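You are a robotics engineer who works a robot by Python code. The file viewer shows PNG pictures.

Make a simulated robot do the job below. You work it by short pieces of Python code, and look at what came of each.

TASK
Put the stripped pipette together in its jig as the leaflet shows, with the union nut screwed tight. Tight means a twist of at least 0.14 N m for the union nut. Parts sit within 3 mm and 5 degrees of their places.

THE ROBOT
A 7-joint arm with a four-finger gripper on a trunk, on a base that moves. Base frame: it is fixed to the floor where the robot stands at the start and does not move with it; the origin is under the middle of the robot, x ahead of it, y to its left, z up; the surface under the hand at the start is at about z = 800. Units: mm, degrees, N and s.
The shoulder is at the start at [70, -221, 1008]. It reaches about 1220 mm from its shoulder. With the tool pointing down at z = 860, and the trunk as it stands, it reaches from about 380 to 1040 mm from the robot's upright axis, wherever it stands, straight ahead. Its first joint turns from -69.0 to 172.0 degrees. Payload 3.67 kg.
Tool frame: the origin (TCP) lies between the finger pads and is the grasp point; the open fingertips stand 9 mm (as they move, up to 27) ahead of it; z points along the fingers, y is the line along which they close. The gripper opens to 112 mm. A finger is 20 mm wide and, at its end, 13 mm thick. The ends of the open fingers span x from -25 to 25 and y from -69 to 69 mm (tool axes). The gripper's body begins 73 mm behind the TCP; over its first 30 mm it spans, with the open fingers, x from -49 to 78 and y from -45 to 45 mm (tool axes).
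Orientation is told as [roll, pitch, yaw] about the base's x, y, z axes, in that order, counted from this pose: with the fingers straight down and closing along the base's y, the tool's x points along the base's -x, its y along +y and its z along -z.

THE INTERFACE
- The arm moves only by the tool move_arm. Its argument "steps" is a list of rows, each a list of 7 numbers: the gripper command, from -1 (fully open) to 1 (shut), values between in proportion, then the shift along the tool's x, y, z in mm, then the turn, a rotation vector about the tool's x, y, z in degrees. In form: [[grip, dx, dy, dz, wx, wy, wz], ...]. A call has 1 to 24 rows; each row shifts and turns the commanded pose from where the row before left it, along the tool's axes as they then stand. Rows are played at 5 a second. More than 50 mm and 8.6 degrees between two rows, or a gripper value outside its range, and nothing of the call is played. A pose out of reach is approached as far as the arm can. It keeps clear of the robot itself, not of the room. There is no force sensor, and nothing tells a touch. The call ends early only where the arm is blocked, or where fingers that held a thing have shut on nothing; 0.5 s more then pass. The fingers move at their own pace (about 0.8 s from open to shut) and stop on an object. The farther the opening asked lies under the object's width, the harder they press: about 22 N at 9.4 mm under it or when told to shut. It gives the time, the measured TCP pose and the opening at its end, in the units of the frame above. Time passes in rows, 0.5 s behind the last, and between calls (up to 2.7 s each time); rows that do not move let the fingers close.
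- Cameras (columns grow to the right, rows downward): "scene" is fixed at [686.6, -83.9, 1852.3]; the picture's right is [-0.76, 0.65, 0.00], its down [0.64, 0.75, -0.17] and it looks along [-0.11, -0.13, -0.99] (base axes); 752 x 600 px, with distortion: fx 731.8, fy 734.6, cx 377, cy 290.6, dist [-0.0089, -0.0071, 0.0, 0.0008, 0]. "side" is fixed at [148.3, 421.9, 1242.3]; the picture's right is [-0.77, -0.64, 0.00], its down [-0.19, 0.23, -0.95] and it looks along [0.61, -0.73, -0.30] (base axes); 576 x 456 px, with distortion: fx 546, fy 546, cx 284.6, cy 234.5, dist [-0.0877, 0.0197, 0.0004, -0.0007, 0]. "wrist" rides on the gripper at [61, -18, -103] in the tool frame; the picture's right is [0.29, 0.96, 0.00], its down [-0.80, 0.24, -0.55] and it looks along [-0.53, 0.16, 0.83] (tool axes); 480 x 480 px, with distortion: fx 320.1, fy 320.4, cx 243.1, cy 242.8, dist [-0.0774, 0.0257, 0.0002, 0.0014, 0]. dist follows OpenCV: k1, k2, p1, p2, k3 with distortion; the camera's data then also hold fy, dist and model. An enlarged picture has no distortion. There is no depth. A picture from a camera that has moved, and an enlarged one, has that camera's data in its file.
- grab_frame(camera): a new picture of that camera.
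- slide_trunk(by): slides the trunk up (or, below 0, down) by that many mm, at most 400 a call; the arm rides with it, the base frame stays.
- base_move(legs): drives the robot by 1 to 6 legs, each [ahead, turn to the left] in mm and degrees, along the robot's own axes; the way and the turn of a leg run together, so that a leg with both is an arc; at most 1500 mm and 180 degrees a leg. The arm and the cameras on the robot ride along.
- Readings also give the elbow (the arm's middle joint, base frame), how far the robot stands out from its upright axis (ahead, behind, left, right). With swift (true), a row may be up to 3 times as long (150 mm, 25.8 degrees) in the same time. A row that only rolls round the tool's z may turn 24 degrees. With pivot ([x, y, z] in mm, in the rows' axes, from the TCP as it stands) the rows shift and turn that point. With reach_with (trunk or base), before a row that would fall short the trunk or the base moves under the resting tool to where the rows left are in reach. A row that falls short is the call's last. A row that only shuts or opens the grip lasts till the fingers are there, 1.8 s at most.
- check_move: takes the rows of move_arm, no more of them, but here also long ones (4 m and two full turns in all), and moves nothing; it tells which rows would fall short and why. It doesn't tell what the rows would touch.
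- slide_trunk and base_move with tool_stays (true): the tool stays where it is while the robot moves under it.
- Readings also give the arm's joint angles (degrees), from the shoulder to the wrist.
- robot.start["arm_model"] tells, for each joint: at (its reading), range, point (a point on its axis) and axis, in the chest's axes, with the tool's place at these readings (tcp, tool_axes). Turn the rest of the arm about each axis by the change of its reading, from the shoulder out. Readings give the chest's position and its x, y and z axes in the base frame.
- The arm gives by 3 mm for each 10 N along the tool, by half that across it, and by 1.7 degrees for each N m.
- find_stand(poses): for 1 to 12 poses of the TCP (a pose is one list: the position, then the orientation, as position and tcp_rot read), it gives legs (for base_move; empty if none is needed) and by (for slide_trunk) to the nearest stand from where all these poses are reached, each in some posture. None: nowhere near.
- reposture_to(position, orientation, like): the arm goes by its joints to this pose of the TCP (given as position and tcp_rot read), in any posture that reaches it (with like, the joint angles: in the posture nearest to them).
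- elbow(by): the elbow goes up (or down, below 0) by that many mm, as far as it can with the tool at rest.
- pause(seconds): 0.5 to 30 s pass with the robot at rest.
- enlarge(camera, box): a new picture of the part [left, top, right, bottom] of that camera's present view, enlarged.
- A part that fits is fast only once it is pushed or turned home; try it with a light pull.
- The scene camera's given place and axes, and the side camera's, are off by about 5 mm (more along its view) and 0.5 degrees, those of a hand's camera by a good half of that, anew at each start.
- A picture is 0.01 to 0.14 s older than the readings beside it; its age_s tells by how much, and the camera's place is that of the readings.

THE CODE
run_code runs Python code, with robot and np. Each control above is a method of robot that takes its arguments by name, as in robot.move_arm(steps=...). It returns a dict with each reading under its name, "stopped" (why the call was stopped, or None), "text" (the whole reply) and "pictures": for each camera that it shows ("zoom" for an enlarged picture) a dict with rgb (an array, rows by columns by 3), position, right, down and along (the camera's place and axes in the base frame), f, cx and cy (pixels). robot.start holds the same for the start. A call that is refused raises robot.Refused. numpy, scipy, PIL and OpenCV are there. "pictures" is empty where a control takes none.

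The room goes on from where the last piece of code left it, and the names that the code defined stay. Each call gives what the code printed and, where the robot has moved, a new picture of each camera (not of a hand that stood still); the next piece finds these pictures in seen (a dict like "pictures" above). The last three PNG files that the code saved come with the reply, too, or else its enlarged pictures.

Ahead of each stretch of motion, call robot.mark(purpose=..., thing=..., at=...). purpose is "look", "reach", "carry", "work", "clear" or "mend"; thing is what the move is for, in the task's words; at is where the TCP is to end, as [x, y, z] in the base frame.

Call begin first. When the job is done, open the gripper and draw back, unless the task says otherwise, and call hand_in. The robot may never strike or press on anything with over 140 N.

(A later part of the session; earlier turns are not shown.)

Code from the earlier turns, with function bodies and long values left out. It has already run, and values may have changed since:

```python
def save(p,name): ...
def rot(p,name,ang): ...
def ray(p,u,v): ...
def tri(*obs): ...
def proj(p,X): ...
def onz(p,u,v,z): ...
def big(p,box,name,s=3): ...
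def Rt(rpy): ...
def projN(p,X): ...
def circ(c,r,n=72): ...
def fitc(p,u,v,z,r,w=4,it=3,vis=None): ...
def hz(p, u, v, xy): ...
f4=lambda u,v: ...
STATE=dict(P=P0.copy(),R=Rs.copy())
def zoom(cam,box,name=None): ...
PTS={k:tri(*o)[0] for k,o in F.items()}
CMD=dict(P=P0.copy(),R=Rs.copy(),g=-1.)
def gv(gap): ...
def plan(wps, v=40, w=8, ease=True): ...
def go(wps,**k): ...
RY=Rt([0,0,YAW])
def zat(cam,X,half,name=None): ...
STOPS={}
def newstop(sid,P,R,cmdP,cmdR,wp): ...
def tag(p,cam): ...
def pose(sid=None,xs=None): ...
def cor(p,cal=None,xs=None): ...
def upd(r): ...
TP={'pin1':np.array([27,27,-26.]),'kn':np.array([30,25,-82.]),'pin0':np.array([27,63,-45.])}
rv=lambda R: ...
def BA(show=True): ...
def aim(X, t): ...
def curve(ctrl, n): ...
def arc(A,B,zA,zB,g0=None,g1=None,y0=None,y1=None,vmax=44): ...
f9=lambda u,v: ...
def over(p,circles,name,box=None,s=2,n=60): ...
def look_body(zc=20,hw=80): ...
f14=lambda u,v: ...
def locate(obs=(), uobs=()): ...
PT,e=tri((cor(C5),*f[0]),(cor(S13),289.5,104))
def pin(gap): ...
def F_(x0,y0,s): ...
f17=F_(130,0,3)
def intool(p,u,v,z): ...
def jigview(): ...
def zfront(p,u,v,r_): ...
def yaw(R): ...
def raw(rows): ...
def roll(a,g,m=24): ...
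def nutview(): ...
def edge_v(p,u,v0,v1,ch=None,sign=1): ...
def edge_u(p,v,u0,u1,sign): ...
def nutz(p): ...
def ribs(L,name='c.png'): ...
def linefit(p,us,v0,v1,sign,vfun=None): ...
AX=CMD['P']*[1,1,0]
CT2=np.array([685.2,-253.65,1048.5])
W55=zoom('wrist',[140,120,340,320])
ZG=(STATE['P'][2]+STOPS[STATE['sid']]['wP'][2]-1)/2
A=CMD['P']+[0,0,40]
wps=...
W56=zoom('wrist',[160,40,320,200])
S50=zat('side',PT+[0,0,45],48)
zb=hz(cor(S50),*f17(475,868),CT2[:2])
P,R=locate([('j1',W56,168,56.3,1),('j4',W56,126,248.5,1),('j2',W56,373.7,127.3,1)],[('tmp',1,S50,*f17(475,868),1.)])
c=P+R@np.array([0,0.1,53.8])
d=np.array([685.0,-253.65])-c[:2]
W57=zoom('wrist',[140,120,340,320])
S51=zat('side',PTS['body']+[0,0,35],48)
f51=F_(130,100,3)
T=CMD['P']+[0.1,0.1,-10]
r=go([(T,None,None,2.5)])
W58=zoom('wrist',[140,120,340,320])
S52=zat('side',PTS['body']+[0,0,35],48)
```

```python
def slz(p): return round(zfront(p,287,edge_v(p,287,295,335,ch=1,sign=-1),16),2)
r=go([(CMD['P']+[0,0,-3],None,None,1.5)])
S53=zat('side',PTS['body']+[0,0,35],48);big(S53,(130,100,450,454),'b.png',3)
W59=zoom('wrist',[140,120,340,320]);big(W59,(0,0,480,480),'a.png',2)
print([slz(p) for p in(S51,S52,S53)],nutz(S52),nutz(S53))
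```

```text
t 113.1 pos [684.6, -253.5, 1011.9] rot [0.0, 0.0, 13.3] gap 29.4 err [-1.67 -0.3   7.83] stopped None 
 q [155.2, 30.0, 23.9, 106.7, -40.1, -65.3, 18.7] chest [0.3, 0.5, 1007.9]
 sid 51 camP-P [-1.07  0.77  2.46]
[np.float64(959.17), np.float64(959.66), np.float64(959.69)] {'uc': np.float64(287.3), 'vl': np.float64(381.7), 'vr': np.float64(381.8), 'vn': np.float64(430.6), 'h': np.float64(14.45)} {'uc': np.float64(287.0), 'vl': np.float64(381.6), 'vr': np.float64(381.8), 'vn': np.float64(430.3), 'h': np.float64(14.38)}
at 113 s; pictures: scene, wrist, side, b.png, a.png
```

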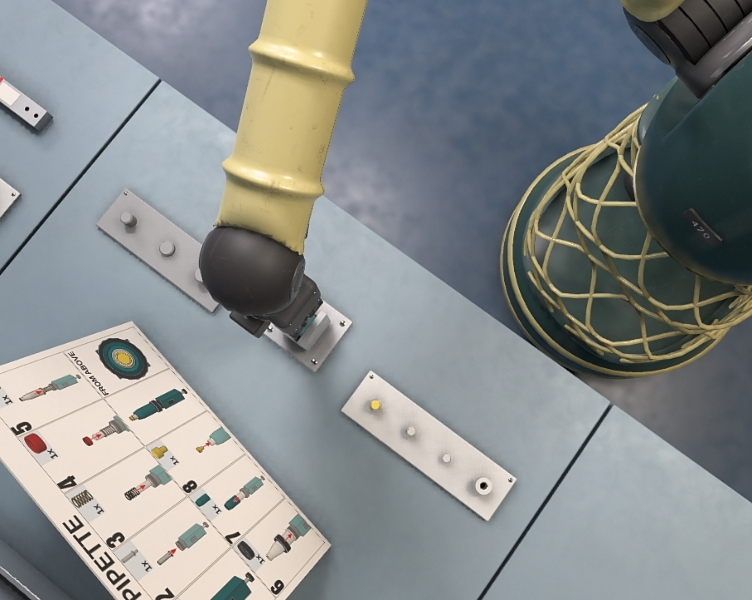

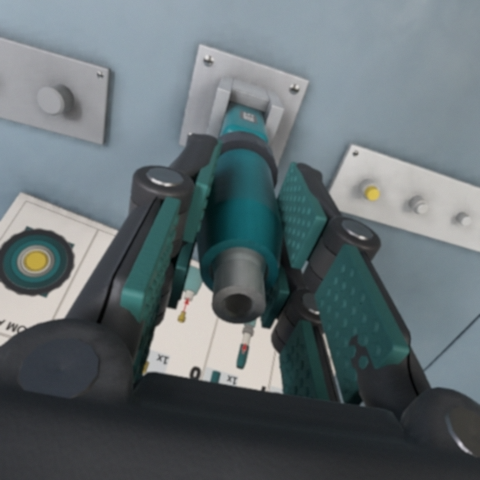

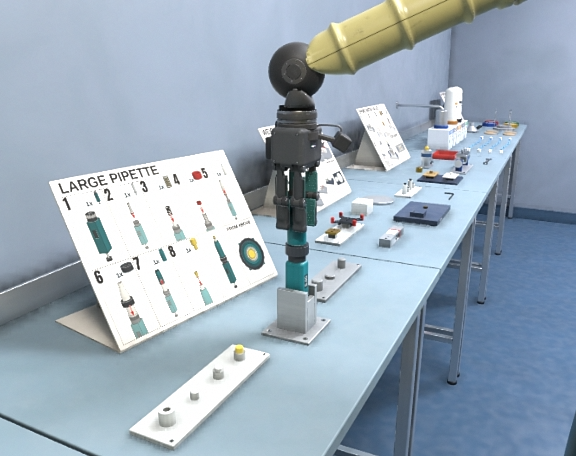

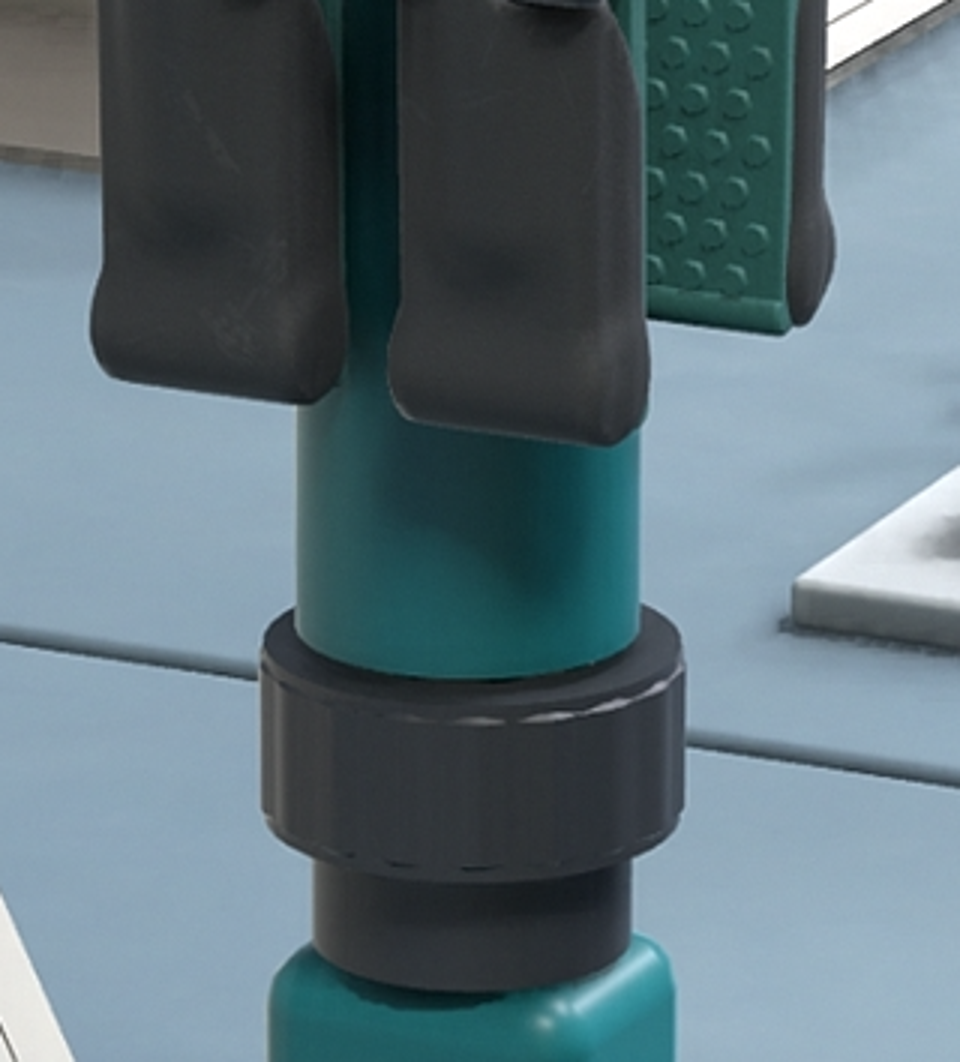

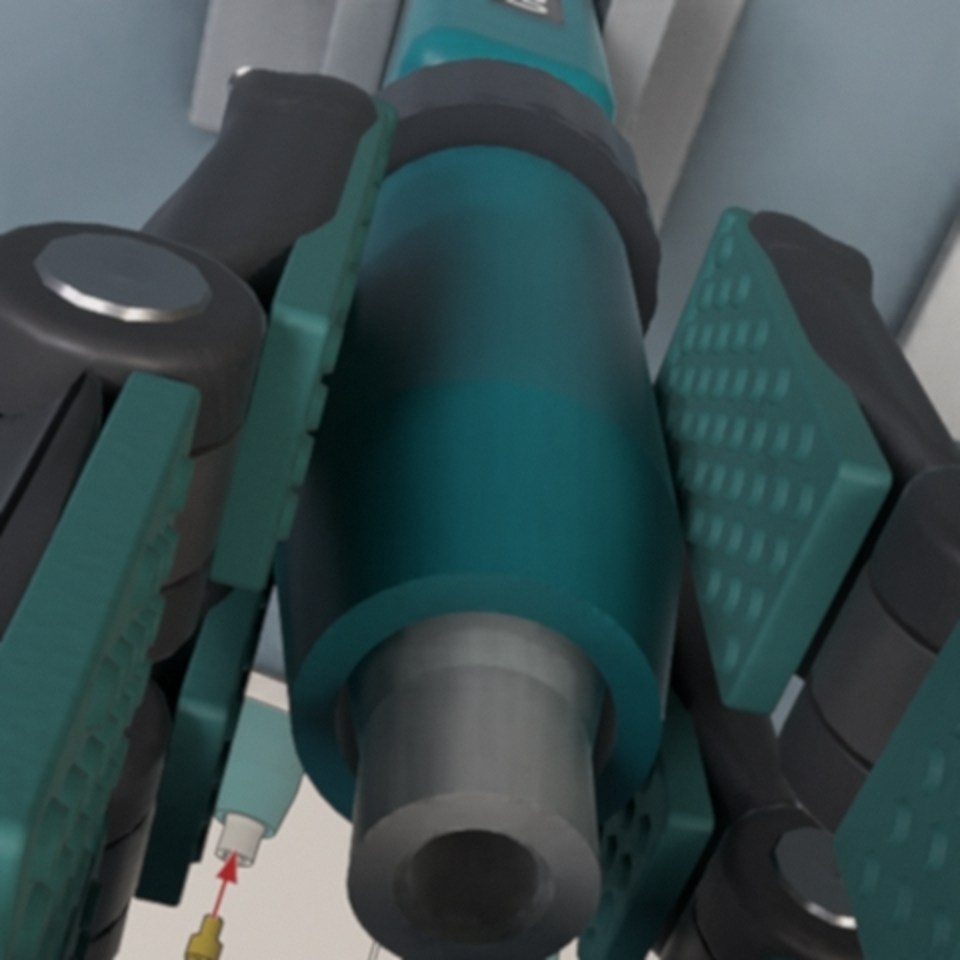

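```python
r=go([(CMD['P']+[0,0,6],None,None,3),(CMD['P']+[0,0,10],None,None,2)])
S54=zat('side',PTS['body']+[0,0,35],48);big(S54,(130,100,450,454),'b.png',3)
W60=zoom('wrist',[140,120,340,320]);big(W60,(0,0,480,480),'a.png',2)
print(slz(S54),nutz(S54))
```

```text
t 114.2 pos [685.0, -252.6, 1014.8] rot [0.0, 0.1, 13.3] gap 29.4 err [-1.27  0.6   0.73] stopped None 
 q [155.4, 29.9, 23.9, 106.6, -39.8, -65.6, 18.5] chest [-0.1, -0.9, 1007.1]
 sid 52 camP-P [-0.62 -1.54  0.54]
961.54 {'uc': np.float64(286.5), 'vl': np.float64(376.9), 'vr': np.float64(376.6), 'vn': np.float64(433.6), 'h': np.float64(16.82)}
at 114 s; pictures: scene, wrist, side, b.png, a.png
```

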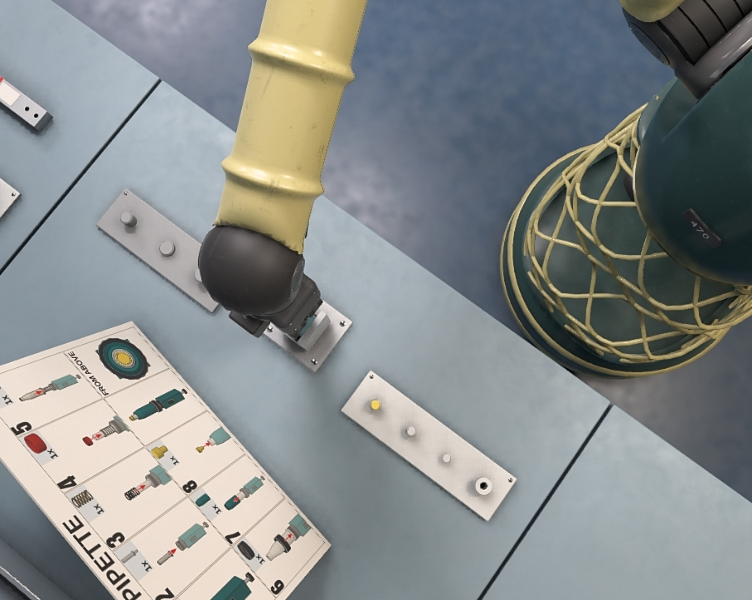

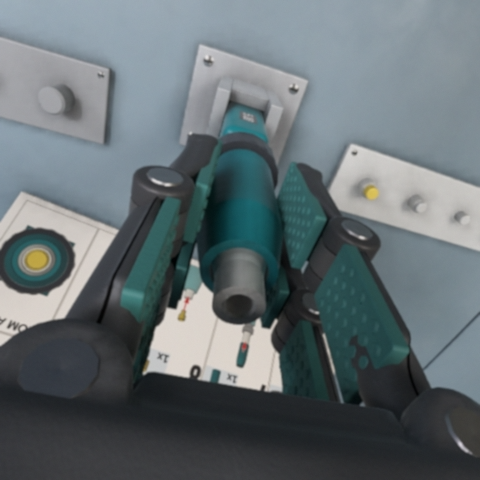

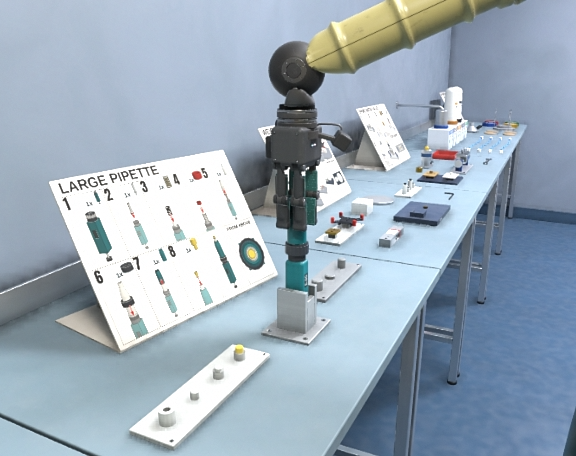

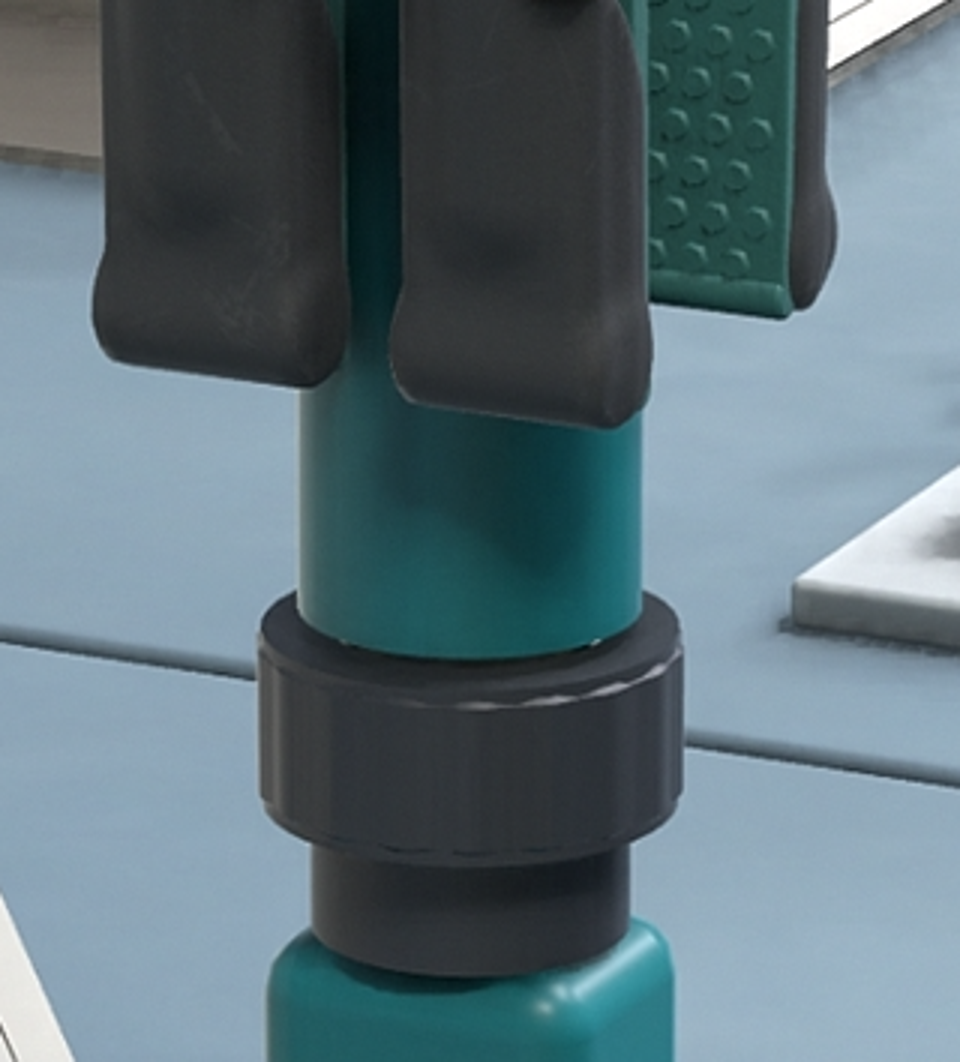

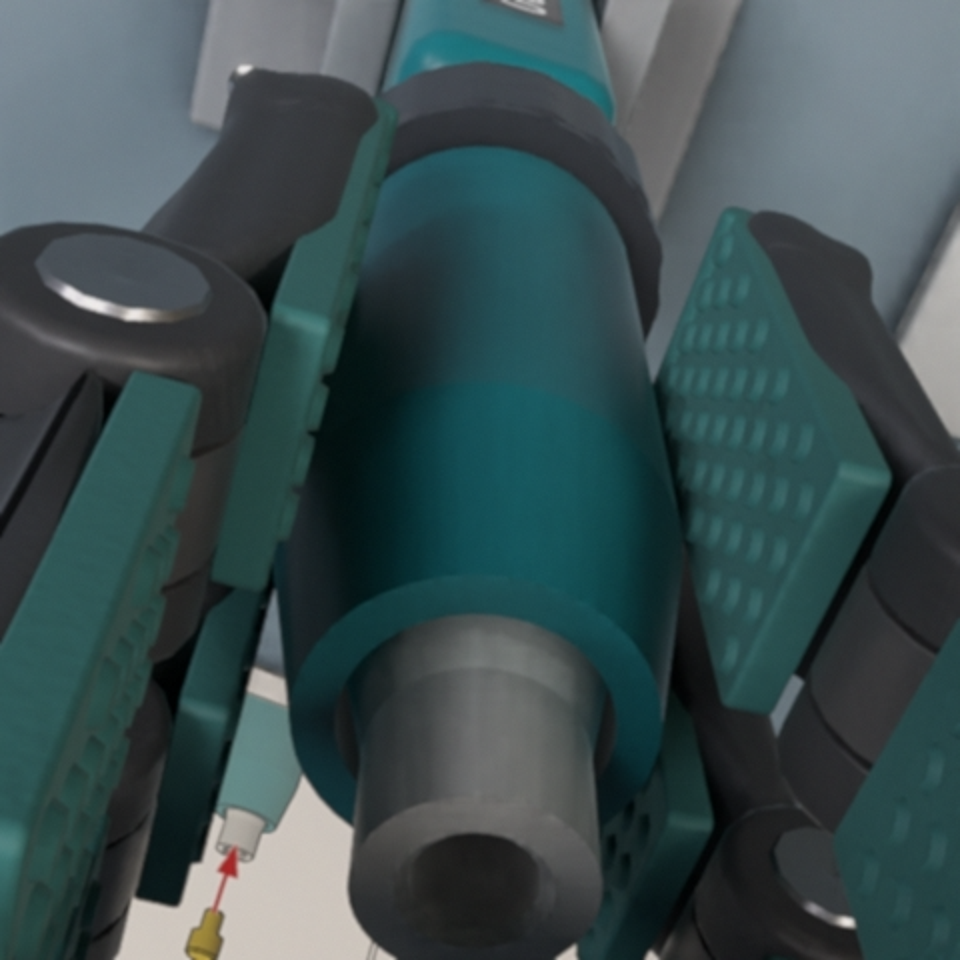

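```python
r=go([(CMD['P']+[0,0,-4],None,None,2)])
AX=CMD['P']*[1,1,0];A=AX+[0,0,1088]
robot.mark(purpose='clear',thing='ejector sleeve',at=A.tolist())
r=go([(None,None,gv(46)),(A,None,None,26)])
T=np.array([*PTS['filter'][:2],864])-RY@np.array([14.5,0,0])+[0.7,0,0]
robot.mark(purpose='reach',thing='yellow filter',at=[float(T[0]),float(T[1]),847.6])
wps=arc(A,T+[0,0,8],1115,1020,gv(46),gv(28))+[(T,None,None,4)]
print([(round(np.linalg.norm((w[0]-AX)[:2])),round(w[0][2])) for w in wps])
assert all(np.linalg.norm((w[0]-AX)[:2])>75 or w[0][2]>1080 for w in wps)
r=go(wps)
W61=zoom('wrist',[180,90,320,230]);big(W61,(0,0,480,480),'a.png',2)
S55=zat('side',T+[0,0,-10],56);big(S55,(0,0,576,454),'b.png',2)
S56=zat('side',PTS['body']+[0,0,35],64);C10=zoom('scene',[235,260,360,360])
save(np.hstack([S56['rgb'][:,150:430],C10['rgb'][50:504,100:560]]),'c.png')
```

```text
t 114.8 pos [685.3, -253.0, 1013.0] rot [0.1, 0.0, 13.3] gap 29.4 err [-0.97  0.2   2.93] stopped None 
 q [155.3, 29.9, 23.7, 106.7, -39.9, -65.4, 18.5] chest [-0.2, -0.8, 1007.2]
 sid 53 camP-P [ 0.81 -0.41 -0.22]
t 116.3 pos [686.0, -252.8, 1089.6] rot [0.1, 0.0, 13.3] gap 46.5 err [-0.27  0.4   1.6 ] stopped None 
 q [158.5, 29.9, 26.2, 102.0, -37.1, -73.1, 16.7] chest [-0.0, -0.6, 1007.6]
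 sid 54 camP-P [-0.99  0.84  0.78]
[(11, 1100), (43, 1084), (78, 1060), (110, 1032), (134, 997), (147, 957), (151, 915), (151, 886), (151, 872), (151, 864)]
t 118.8 pos [694.9, -102.7, 864.5] rot [0.1, 0.0, 13.3] gap 27.5 err [-0.21 -0.35  0.5 ] stopped None 
 q [142.1, 15.7, 27.8, 109.1, -39.6, -48.0, 30.3] chest [0.2, -0.6, 1007.0]
 sid 55 camP-P [-1.05 -0.07  0.74]
at 119 s; pictures: scene, wrist, side, a.png, b.png, c.png
```

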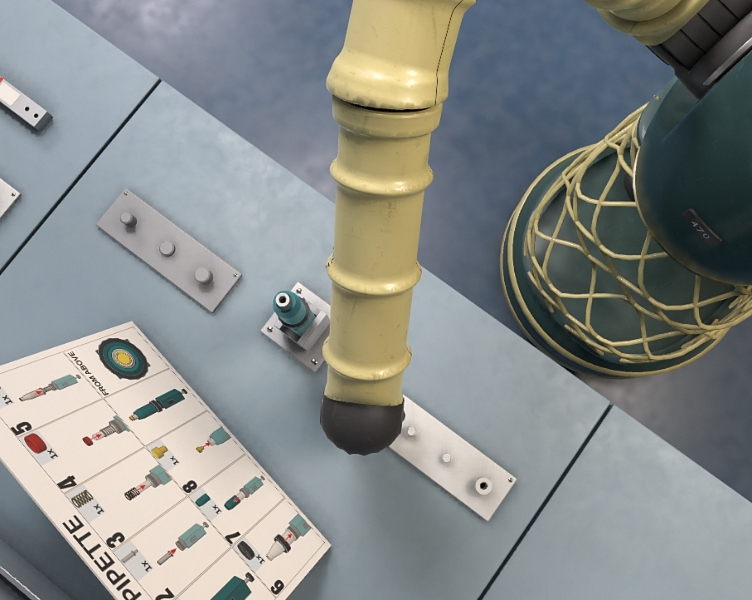

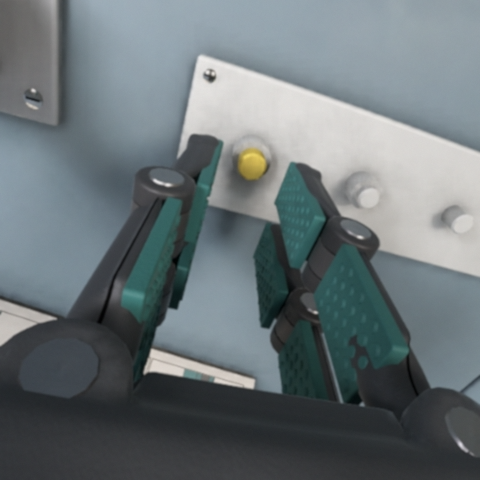

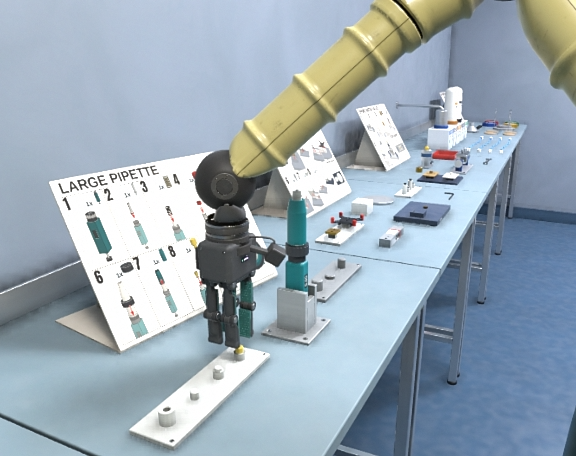

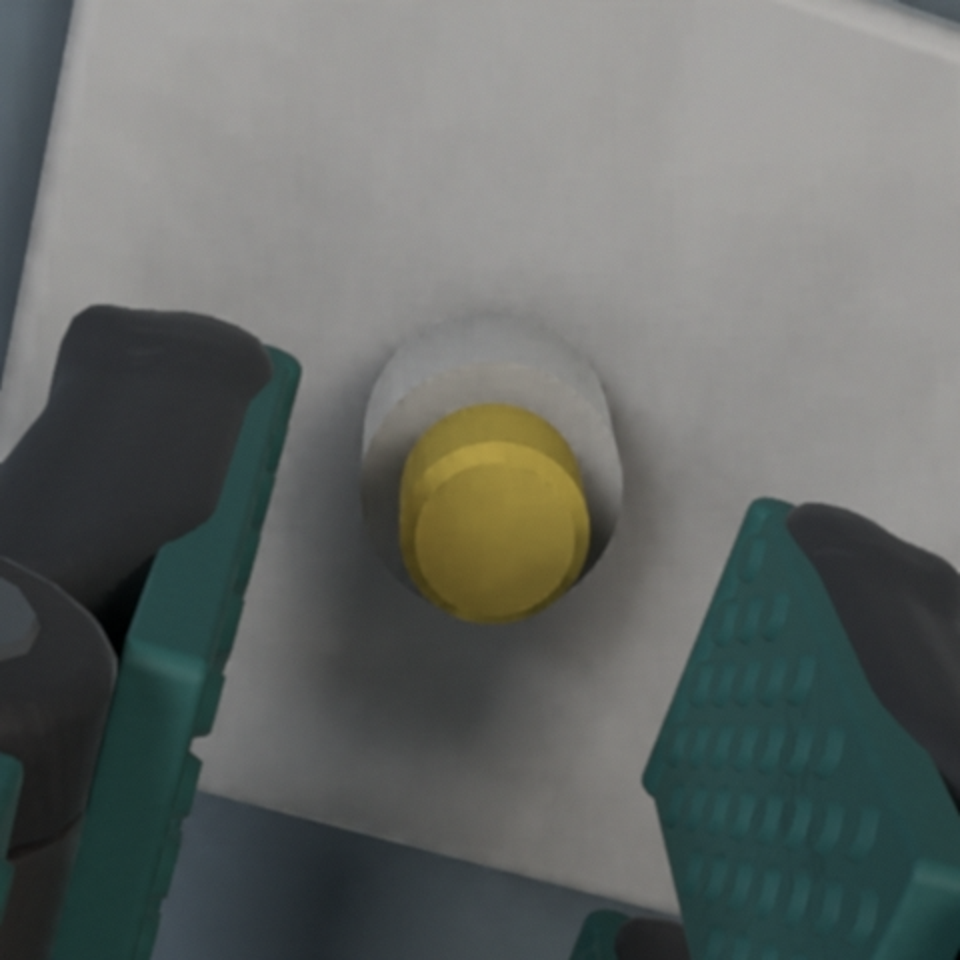

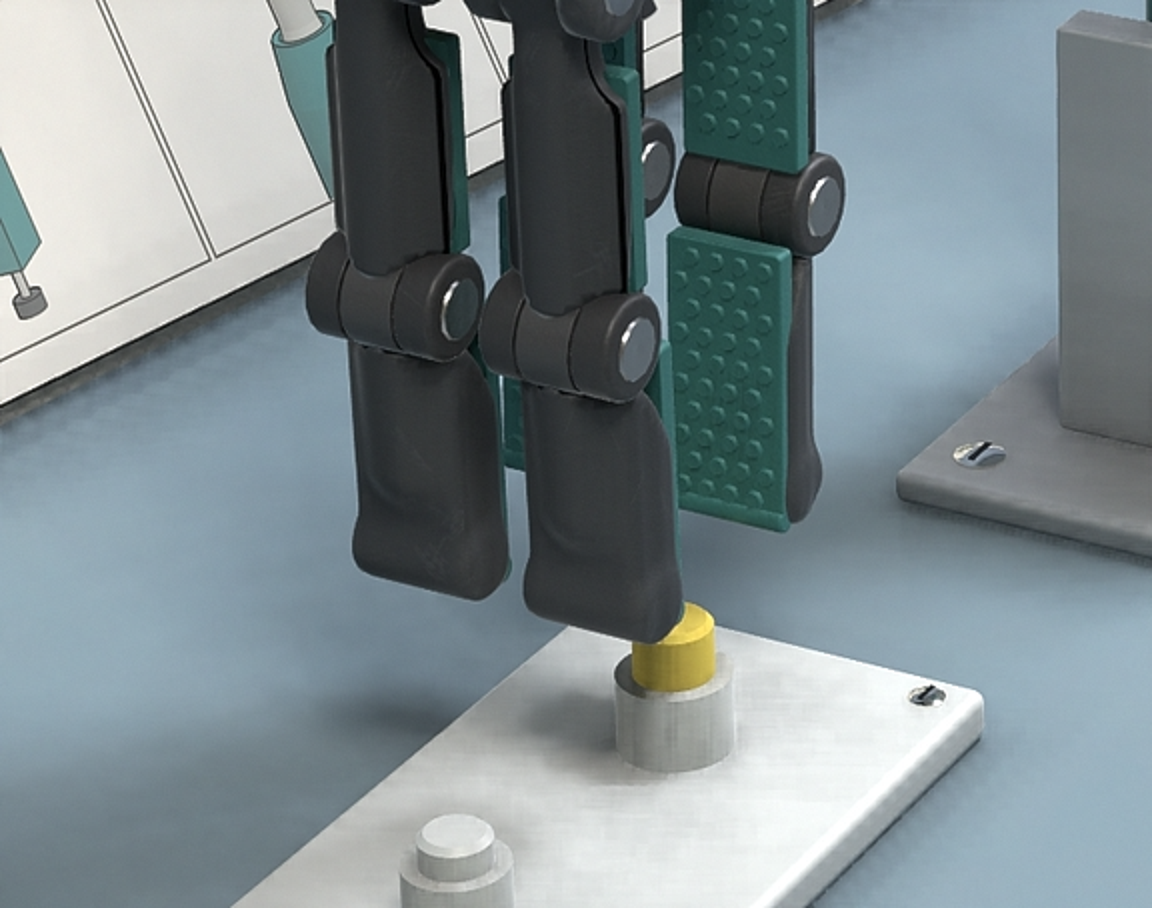

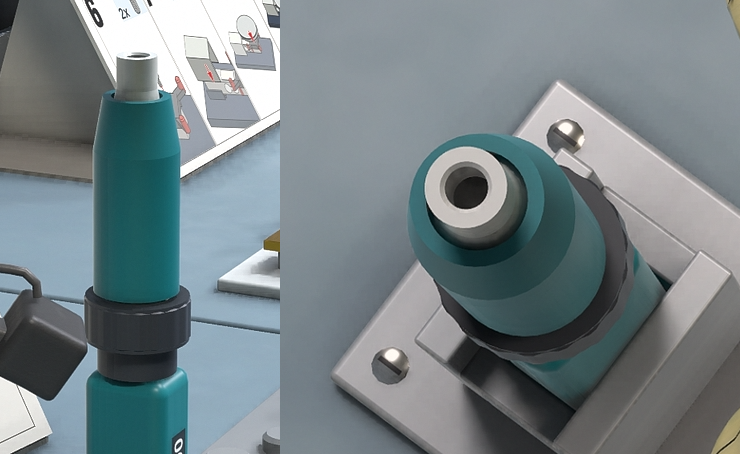

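```python
f=fitc(cor(C10),286,237,1048.5,7.5,w=5,it=4);CT3=onz(cor(C10),*f[0],1048.5);print(f,CT3)
ff=fitc(cor(W61),247.5,271,829.1,5.3,w=3);print(ff)
TP['tmp']=pin(27.5)+[0,0.5,0]
P,R=locate([('filter',W61,*ff[0],1)],[('tmp',1,S55,638/2,350/2,1),('tmp',-1,S55,824/2,207/2,1)]);del TP['tmp']
t=R.T@(PTS['filter']-P);print(t)
T=CMD['P']+R@np.array([0,t[1],0]);T[2]=CMD['P'][2]+847.2-P[2];print(T)
r=go([(T+[0,0,4],None,gv(24),7),(T,None,gv(21),2),(None,None,gv(14)),(None,None,1.),(None,None,None)])
W62=zoom('wrist',[190,110,310,230]);big(W62,(0,0,480,480),'a.png',2)
S57=zat('side',T+[0,0,-5],56);big(S57,(0,0,576,454),'b.png',2)
```

```text
(array([285.32, 237.02]), np.float64(15.063663664684587), np.float64(0.00984296485556957), np.int64(72)) [ 685.61 -253.5  1048.5 ]
(array([246.98, 270.06]), np.float64(10.480900060812893), np.float64(0.0022517102359023156), np.int64(61))
located [ 694.19 -103.75  864.31] vs cmd [-0.92 -1.41  0.31] res [-0.28 -2.26  1.54 -0.01  0.92  0.47]
[13.92  1.26 35.23]
[ 694.82 -101.12  846.89]
t 120.9 pos [694.4, -101.2, 847.4] rot [0.1, 0.0, 13.3] gap 12.4 err [-0.42 -0.08  0.51] stopped None 
 q [141.0, 14.9, 27.2, 109.4, -40.0, -46.2, 30.8] chest [0.3, -0.7, 1007.1]
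 sid 56 camP-P [-0.72  0.07  1.31]
at 121 s; pictures: scene, wrist, side, a.png, b.png
```

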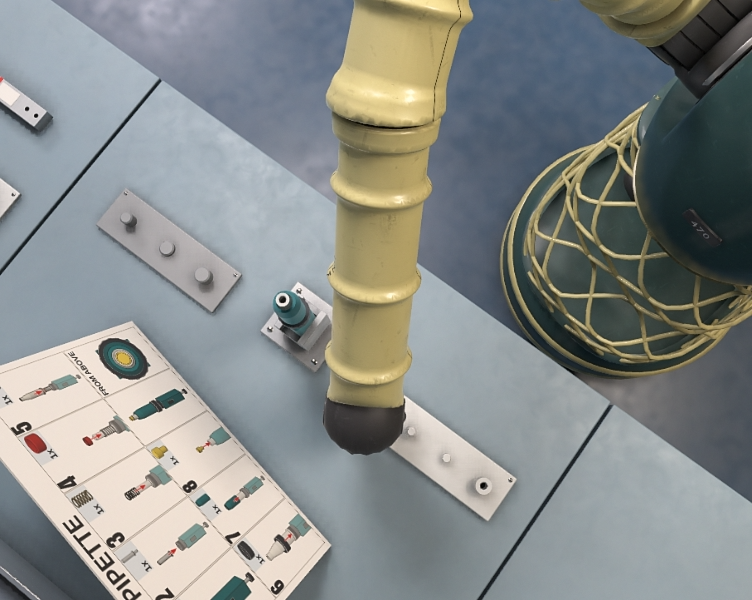

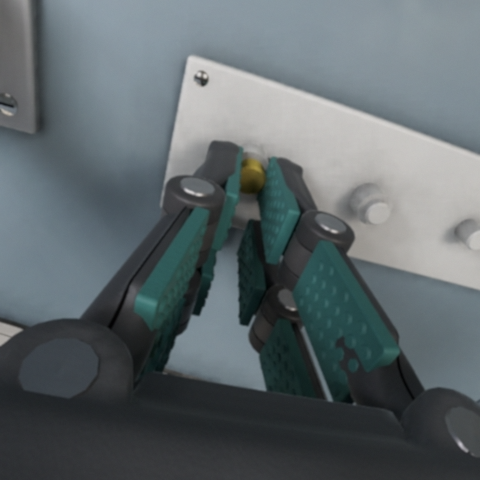

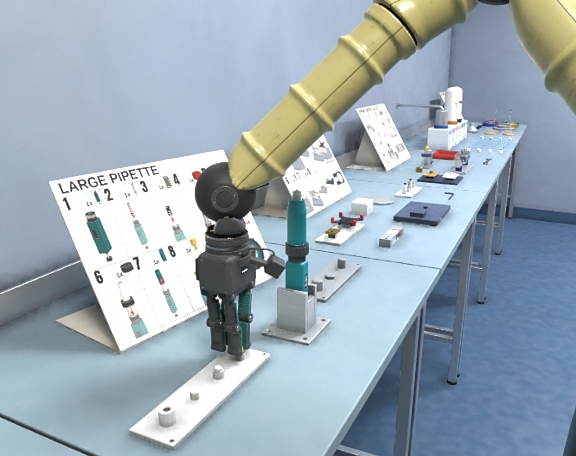

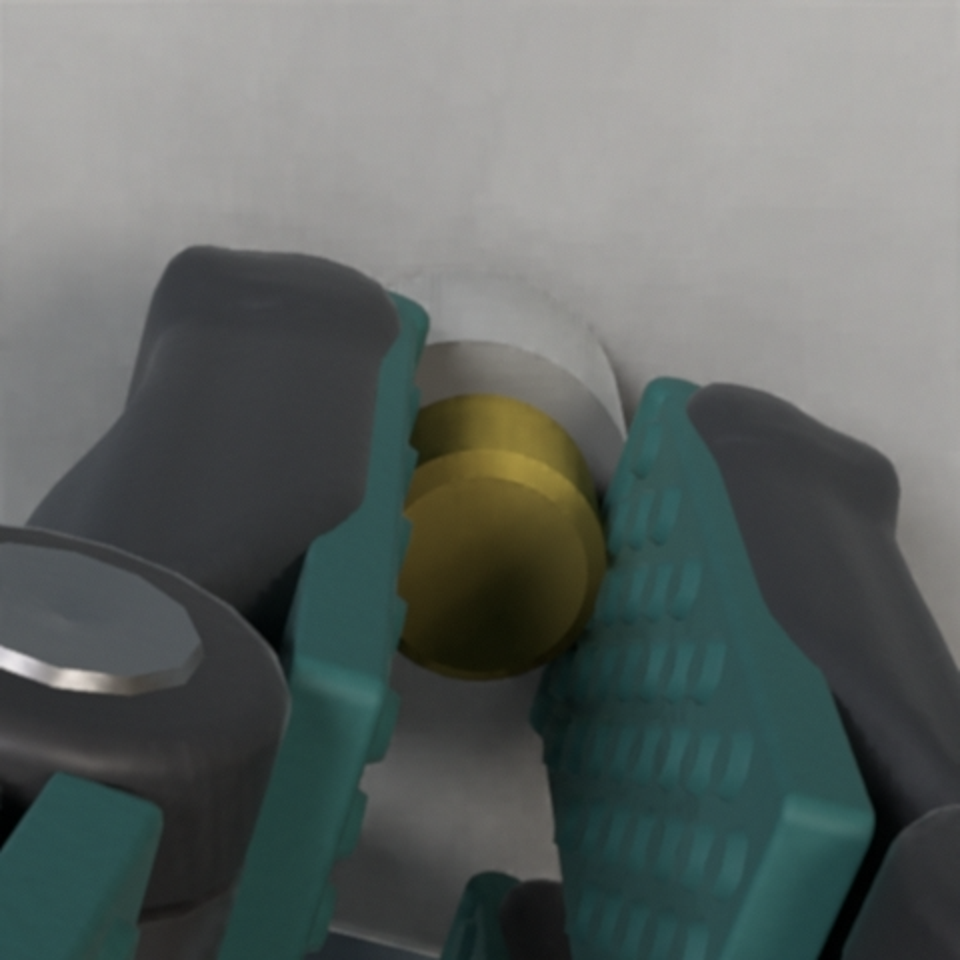

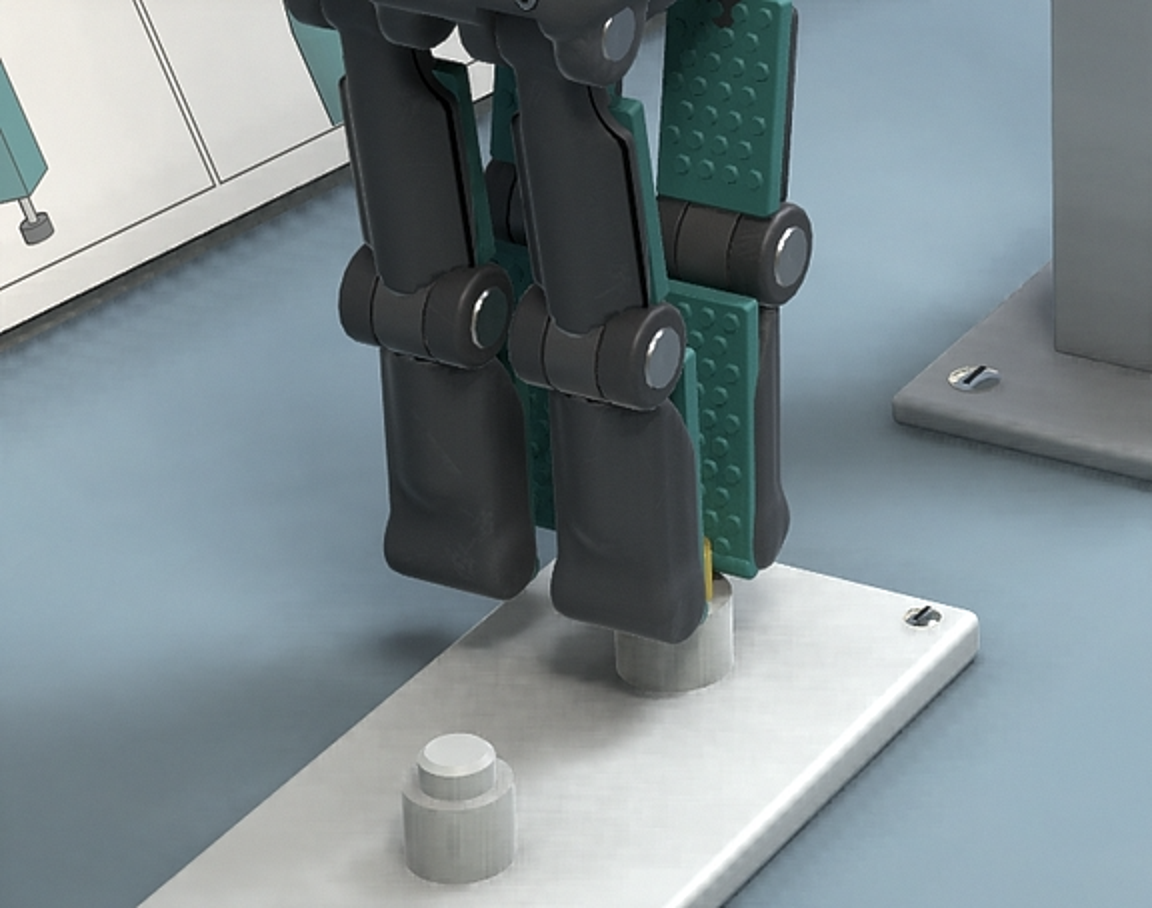

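```python
P,R=pose();f=fitc(cor(W62),242,288,P[2]-18.3,5.25,w=3);ft=intool(W62,*f[0],18.3);print(f,ft)
T=np.array([*CT3[:2],1089.5])+[1.0,0.5,0]-RY@np.array([ft[0]+0.3,0,0])
robot.mark(purpose='carry',thing='yellow filter',at=[float(T[0]),float(T[1]),1075.])
A=CMD['P']+[0,0,16]
wps=[(A,None,None,8)]+arc(A,T+[0,0,16],1160,1145)+[(T+[0,0,7],None,None),(T,None,None,3.5)]
print([(round(np.linalg.norm((w[0]-T)[:2])),round(w[0][2])) for w in wps])
r=go(wps)
W63=zoom('wrist',[190,100,310,220]);big(W63,(0,0,480,480),'a.png',2)
S58=zat('side',CT3+[0,0,15],48);big(S58,(170,20,410,340),'b.png',4)
W64=zoom('wrist',[170,20,330,180]);big(W64,(0,0,480,480),'c.png',2)
```

```text
(array([241.05, 287.95]), np.float64(10.458928571058832), np.float64(0.01748539016007289), np.int64(53)) [13.94  0.08 18.3 ]
[(149, 863), (149, 885), (149, 921), (148, 965), (146, 1009), (142, 1052), (131, 1095), (105, 1129), (64, 1143), (21, 1139), (1, 1120), (0, 1106), (0, 1096), (0, 1090)]
t 124.4 pos [699.9, -249.9, 1089.6] rot [0.2, 0.1, 13.2] gap 12.4 err [-0.56 -0.17  0.1 ] stopped None 
 q [156.7, 29.5, 27.2, 99.8, -37.2, -73.9, 16.5] chest [0.4, -0.7, 1006.6]
 sid 57 camP-P [-0.31  0.77  0.92]
at 124 s; pictures: scene, wrist, side, a.png, b.png, c.png
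```

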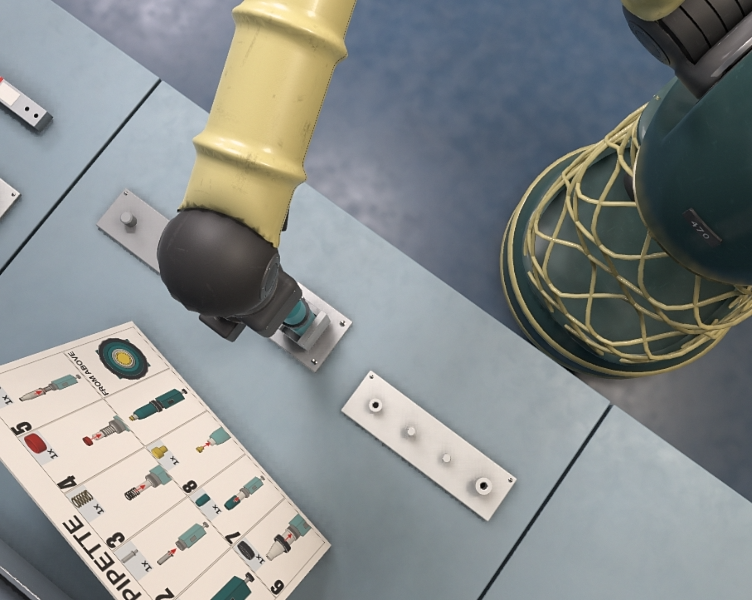

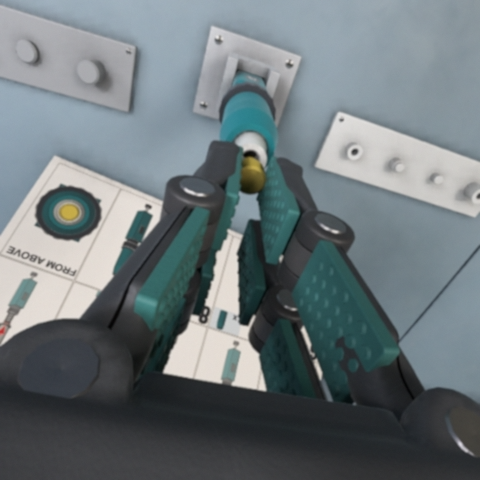

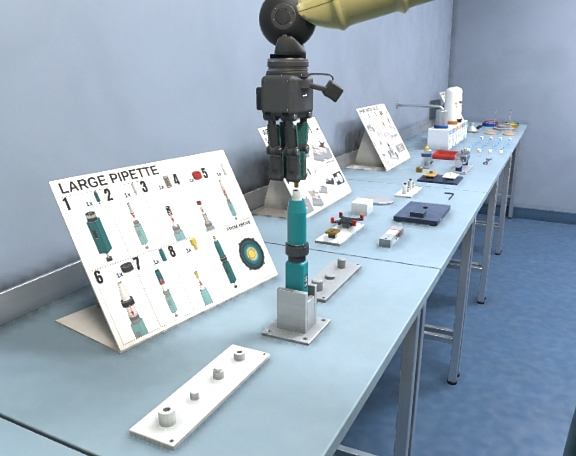

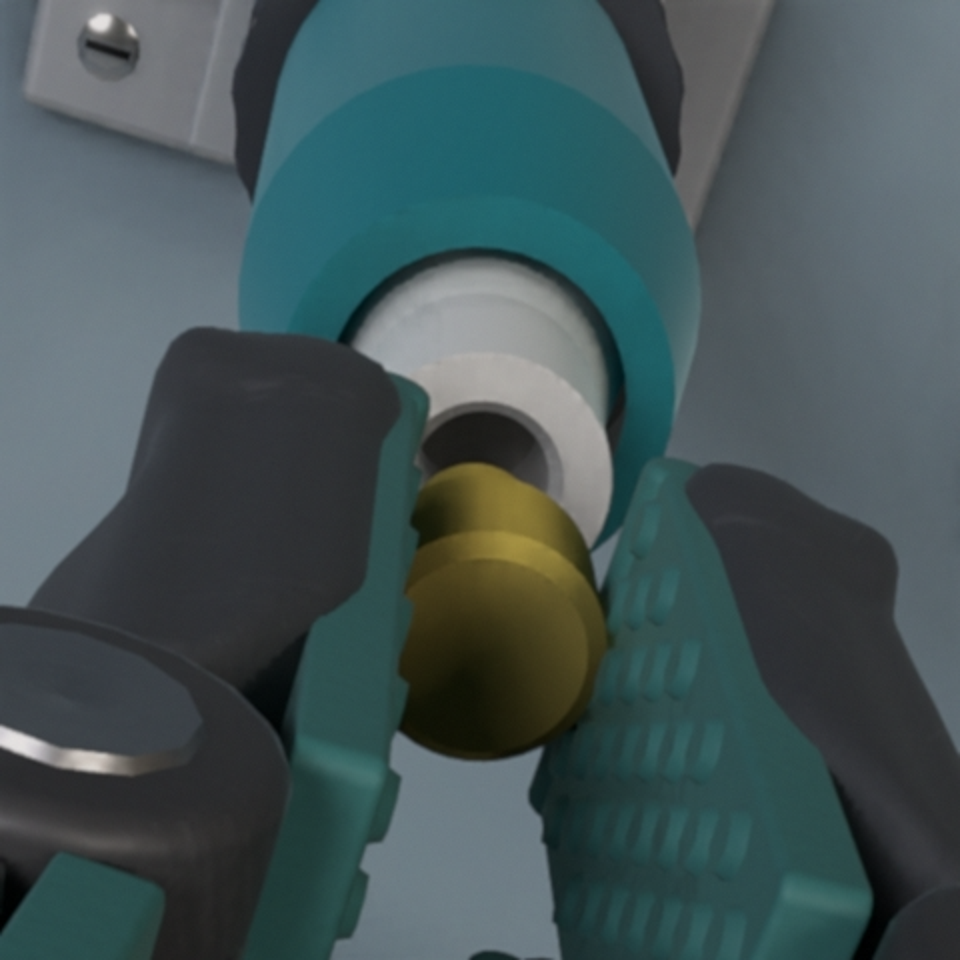

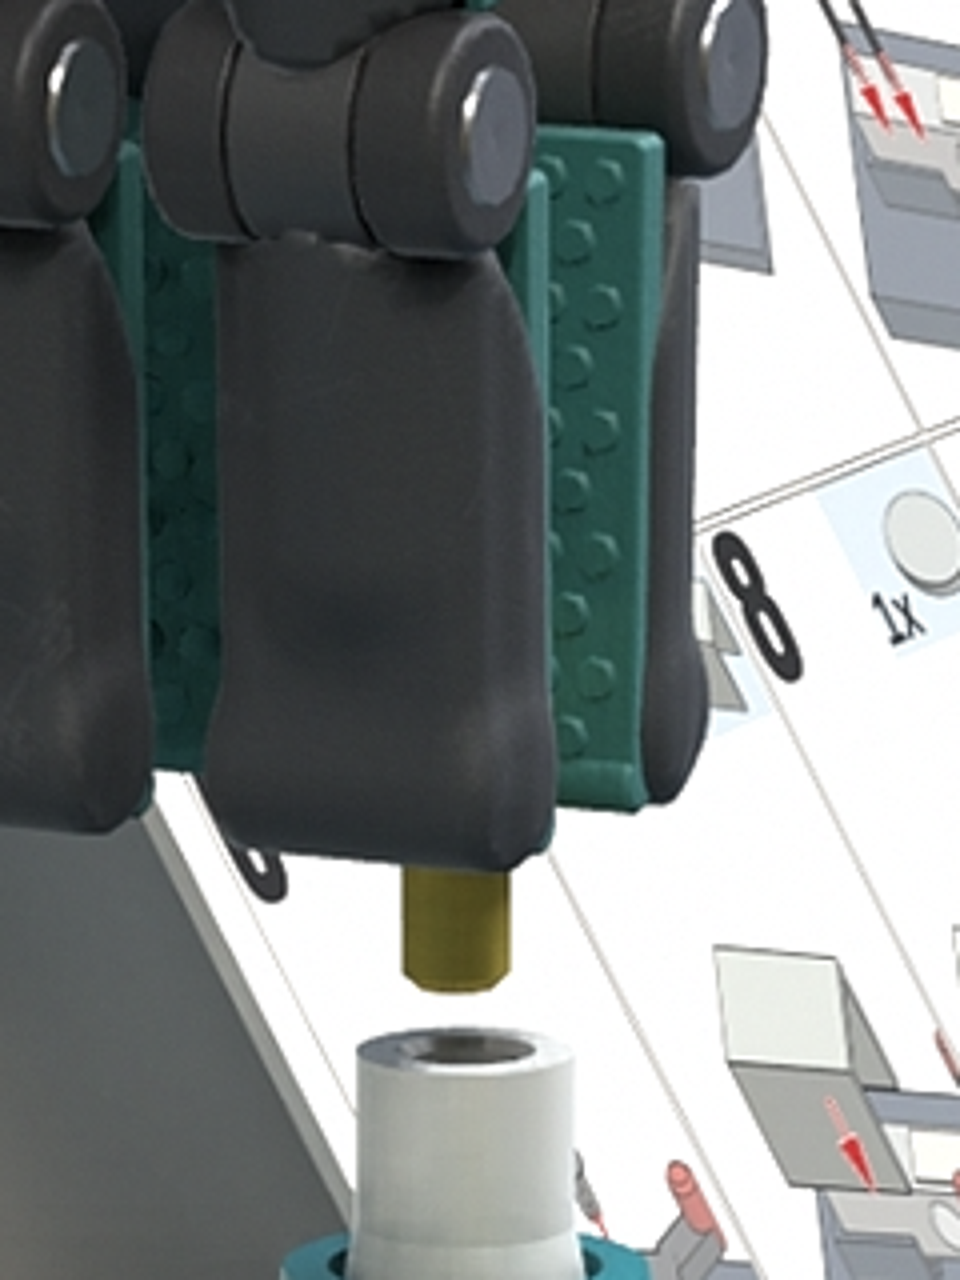

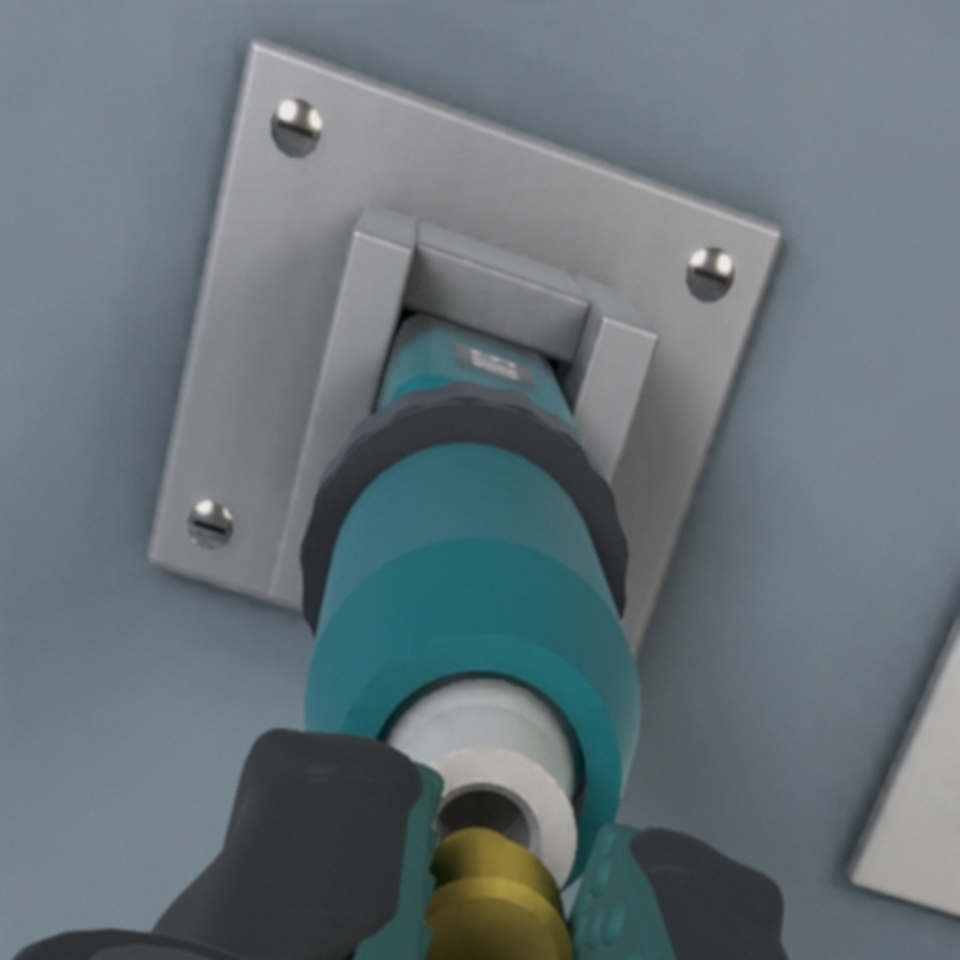

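```python
A=CMD['P']+[-0.95,0.15,-1.5]
r=go([(A,None,None),(A+[0,0,-8],None,None,2)])
W65=zoom('wrist',[190,100,310,220]);big(W65,(0,0,480,480),'a.png',2)
S59=zat('side',CT3+[0,0,15],48);big(S59,(170,120,410,380),'b.png',4)
```

```text
t 125.8 pos [698.1, -249.7, 1082.2] rot [0.2, 0.1, 13.2] gap 12.4 err [-1.41 -0.12  2.2 ] stopped None 
 q [156.6, 29.6, 26.9, 100.7, -37.5, -72.9, 16.8] chest [0.2, -0.7, 1006.6]
 sid 58 camP-P [-0.29  0.28 -1.25]
at 126 s; pictures: scene, wrist, side, a.png, b.png
```

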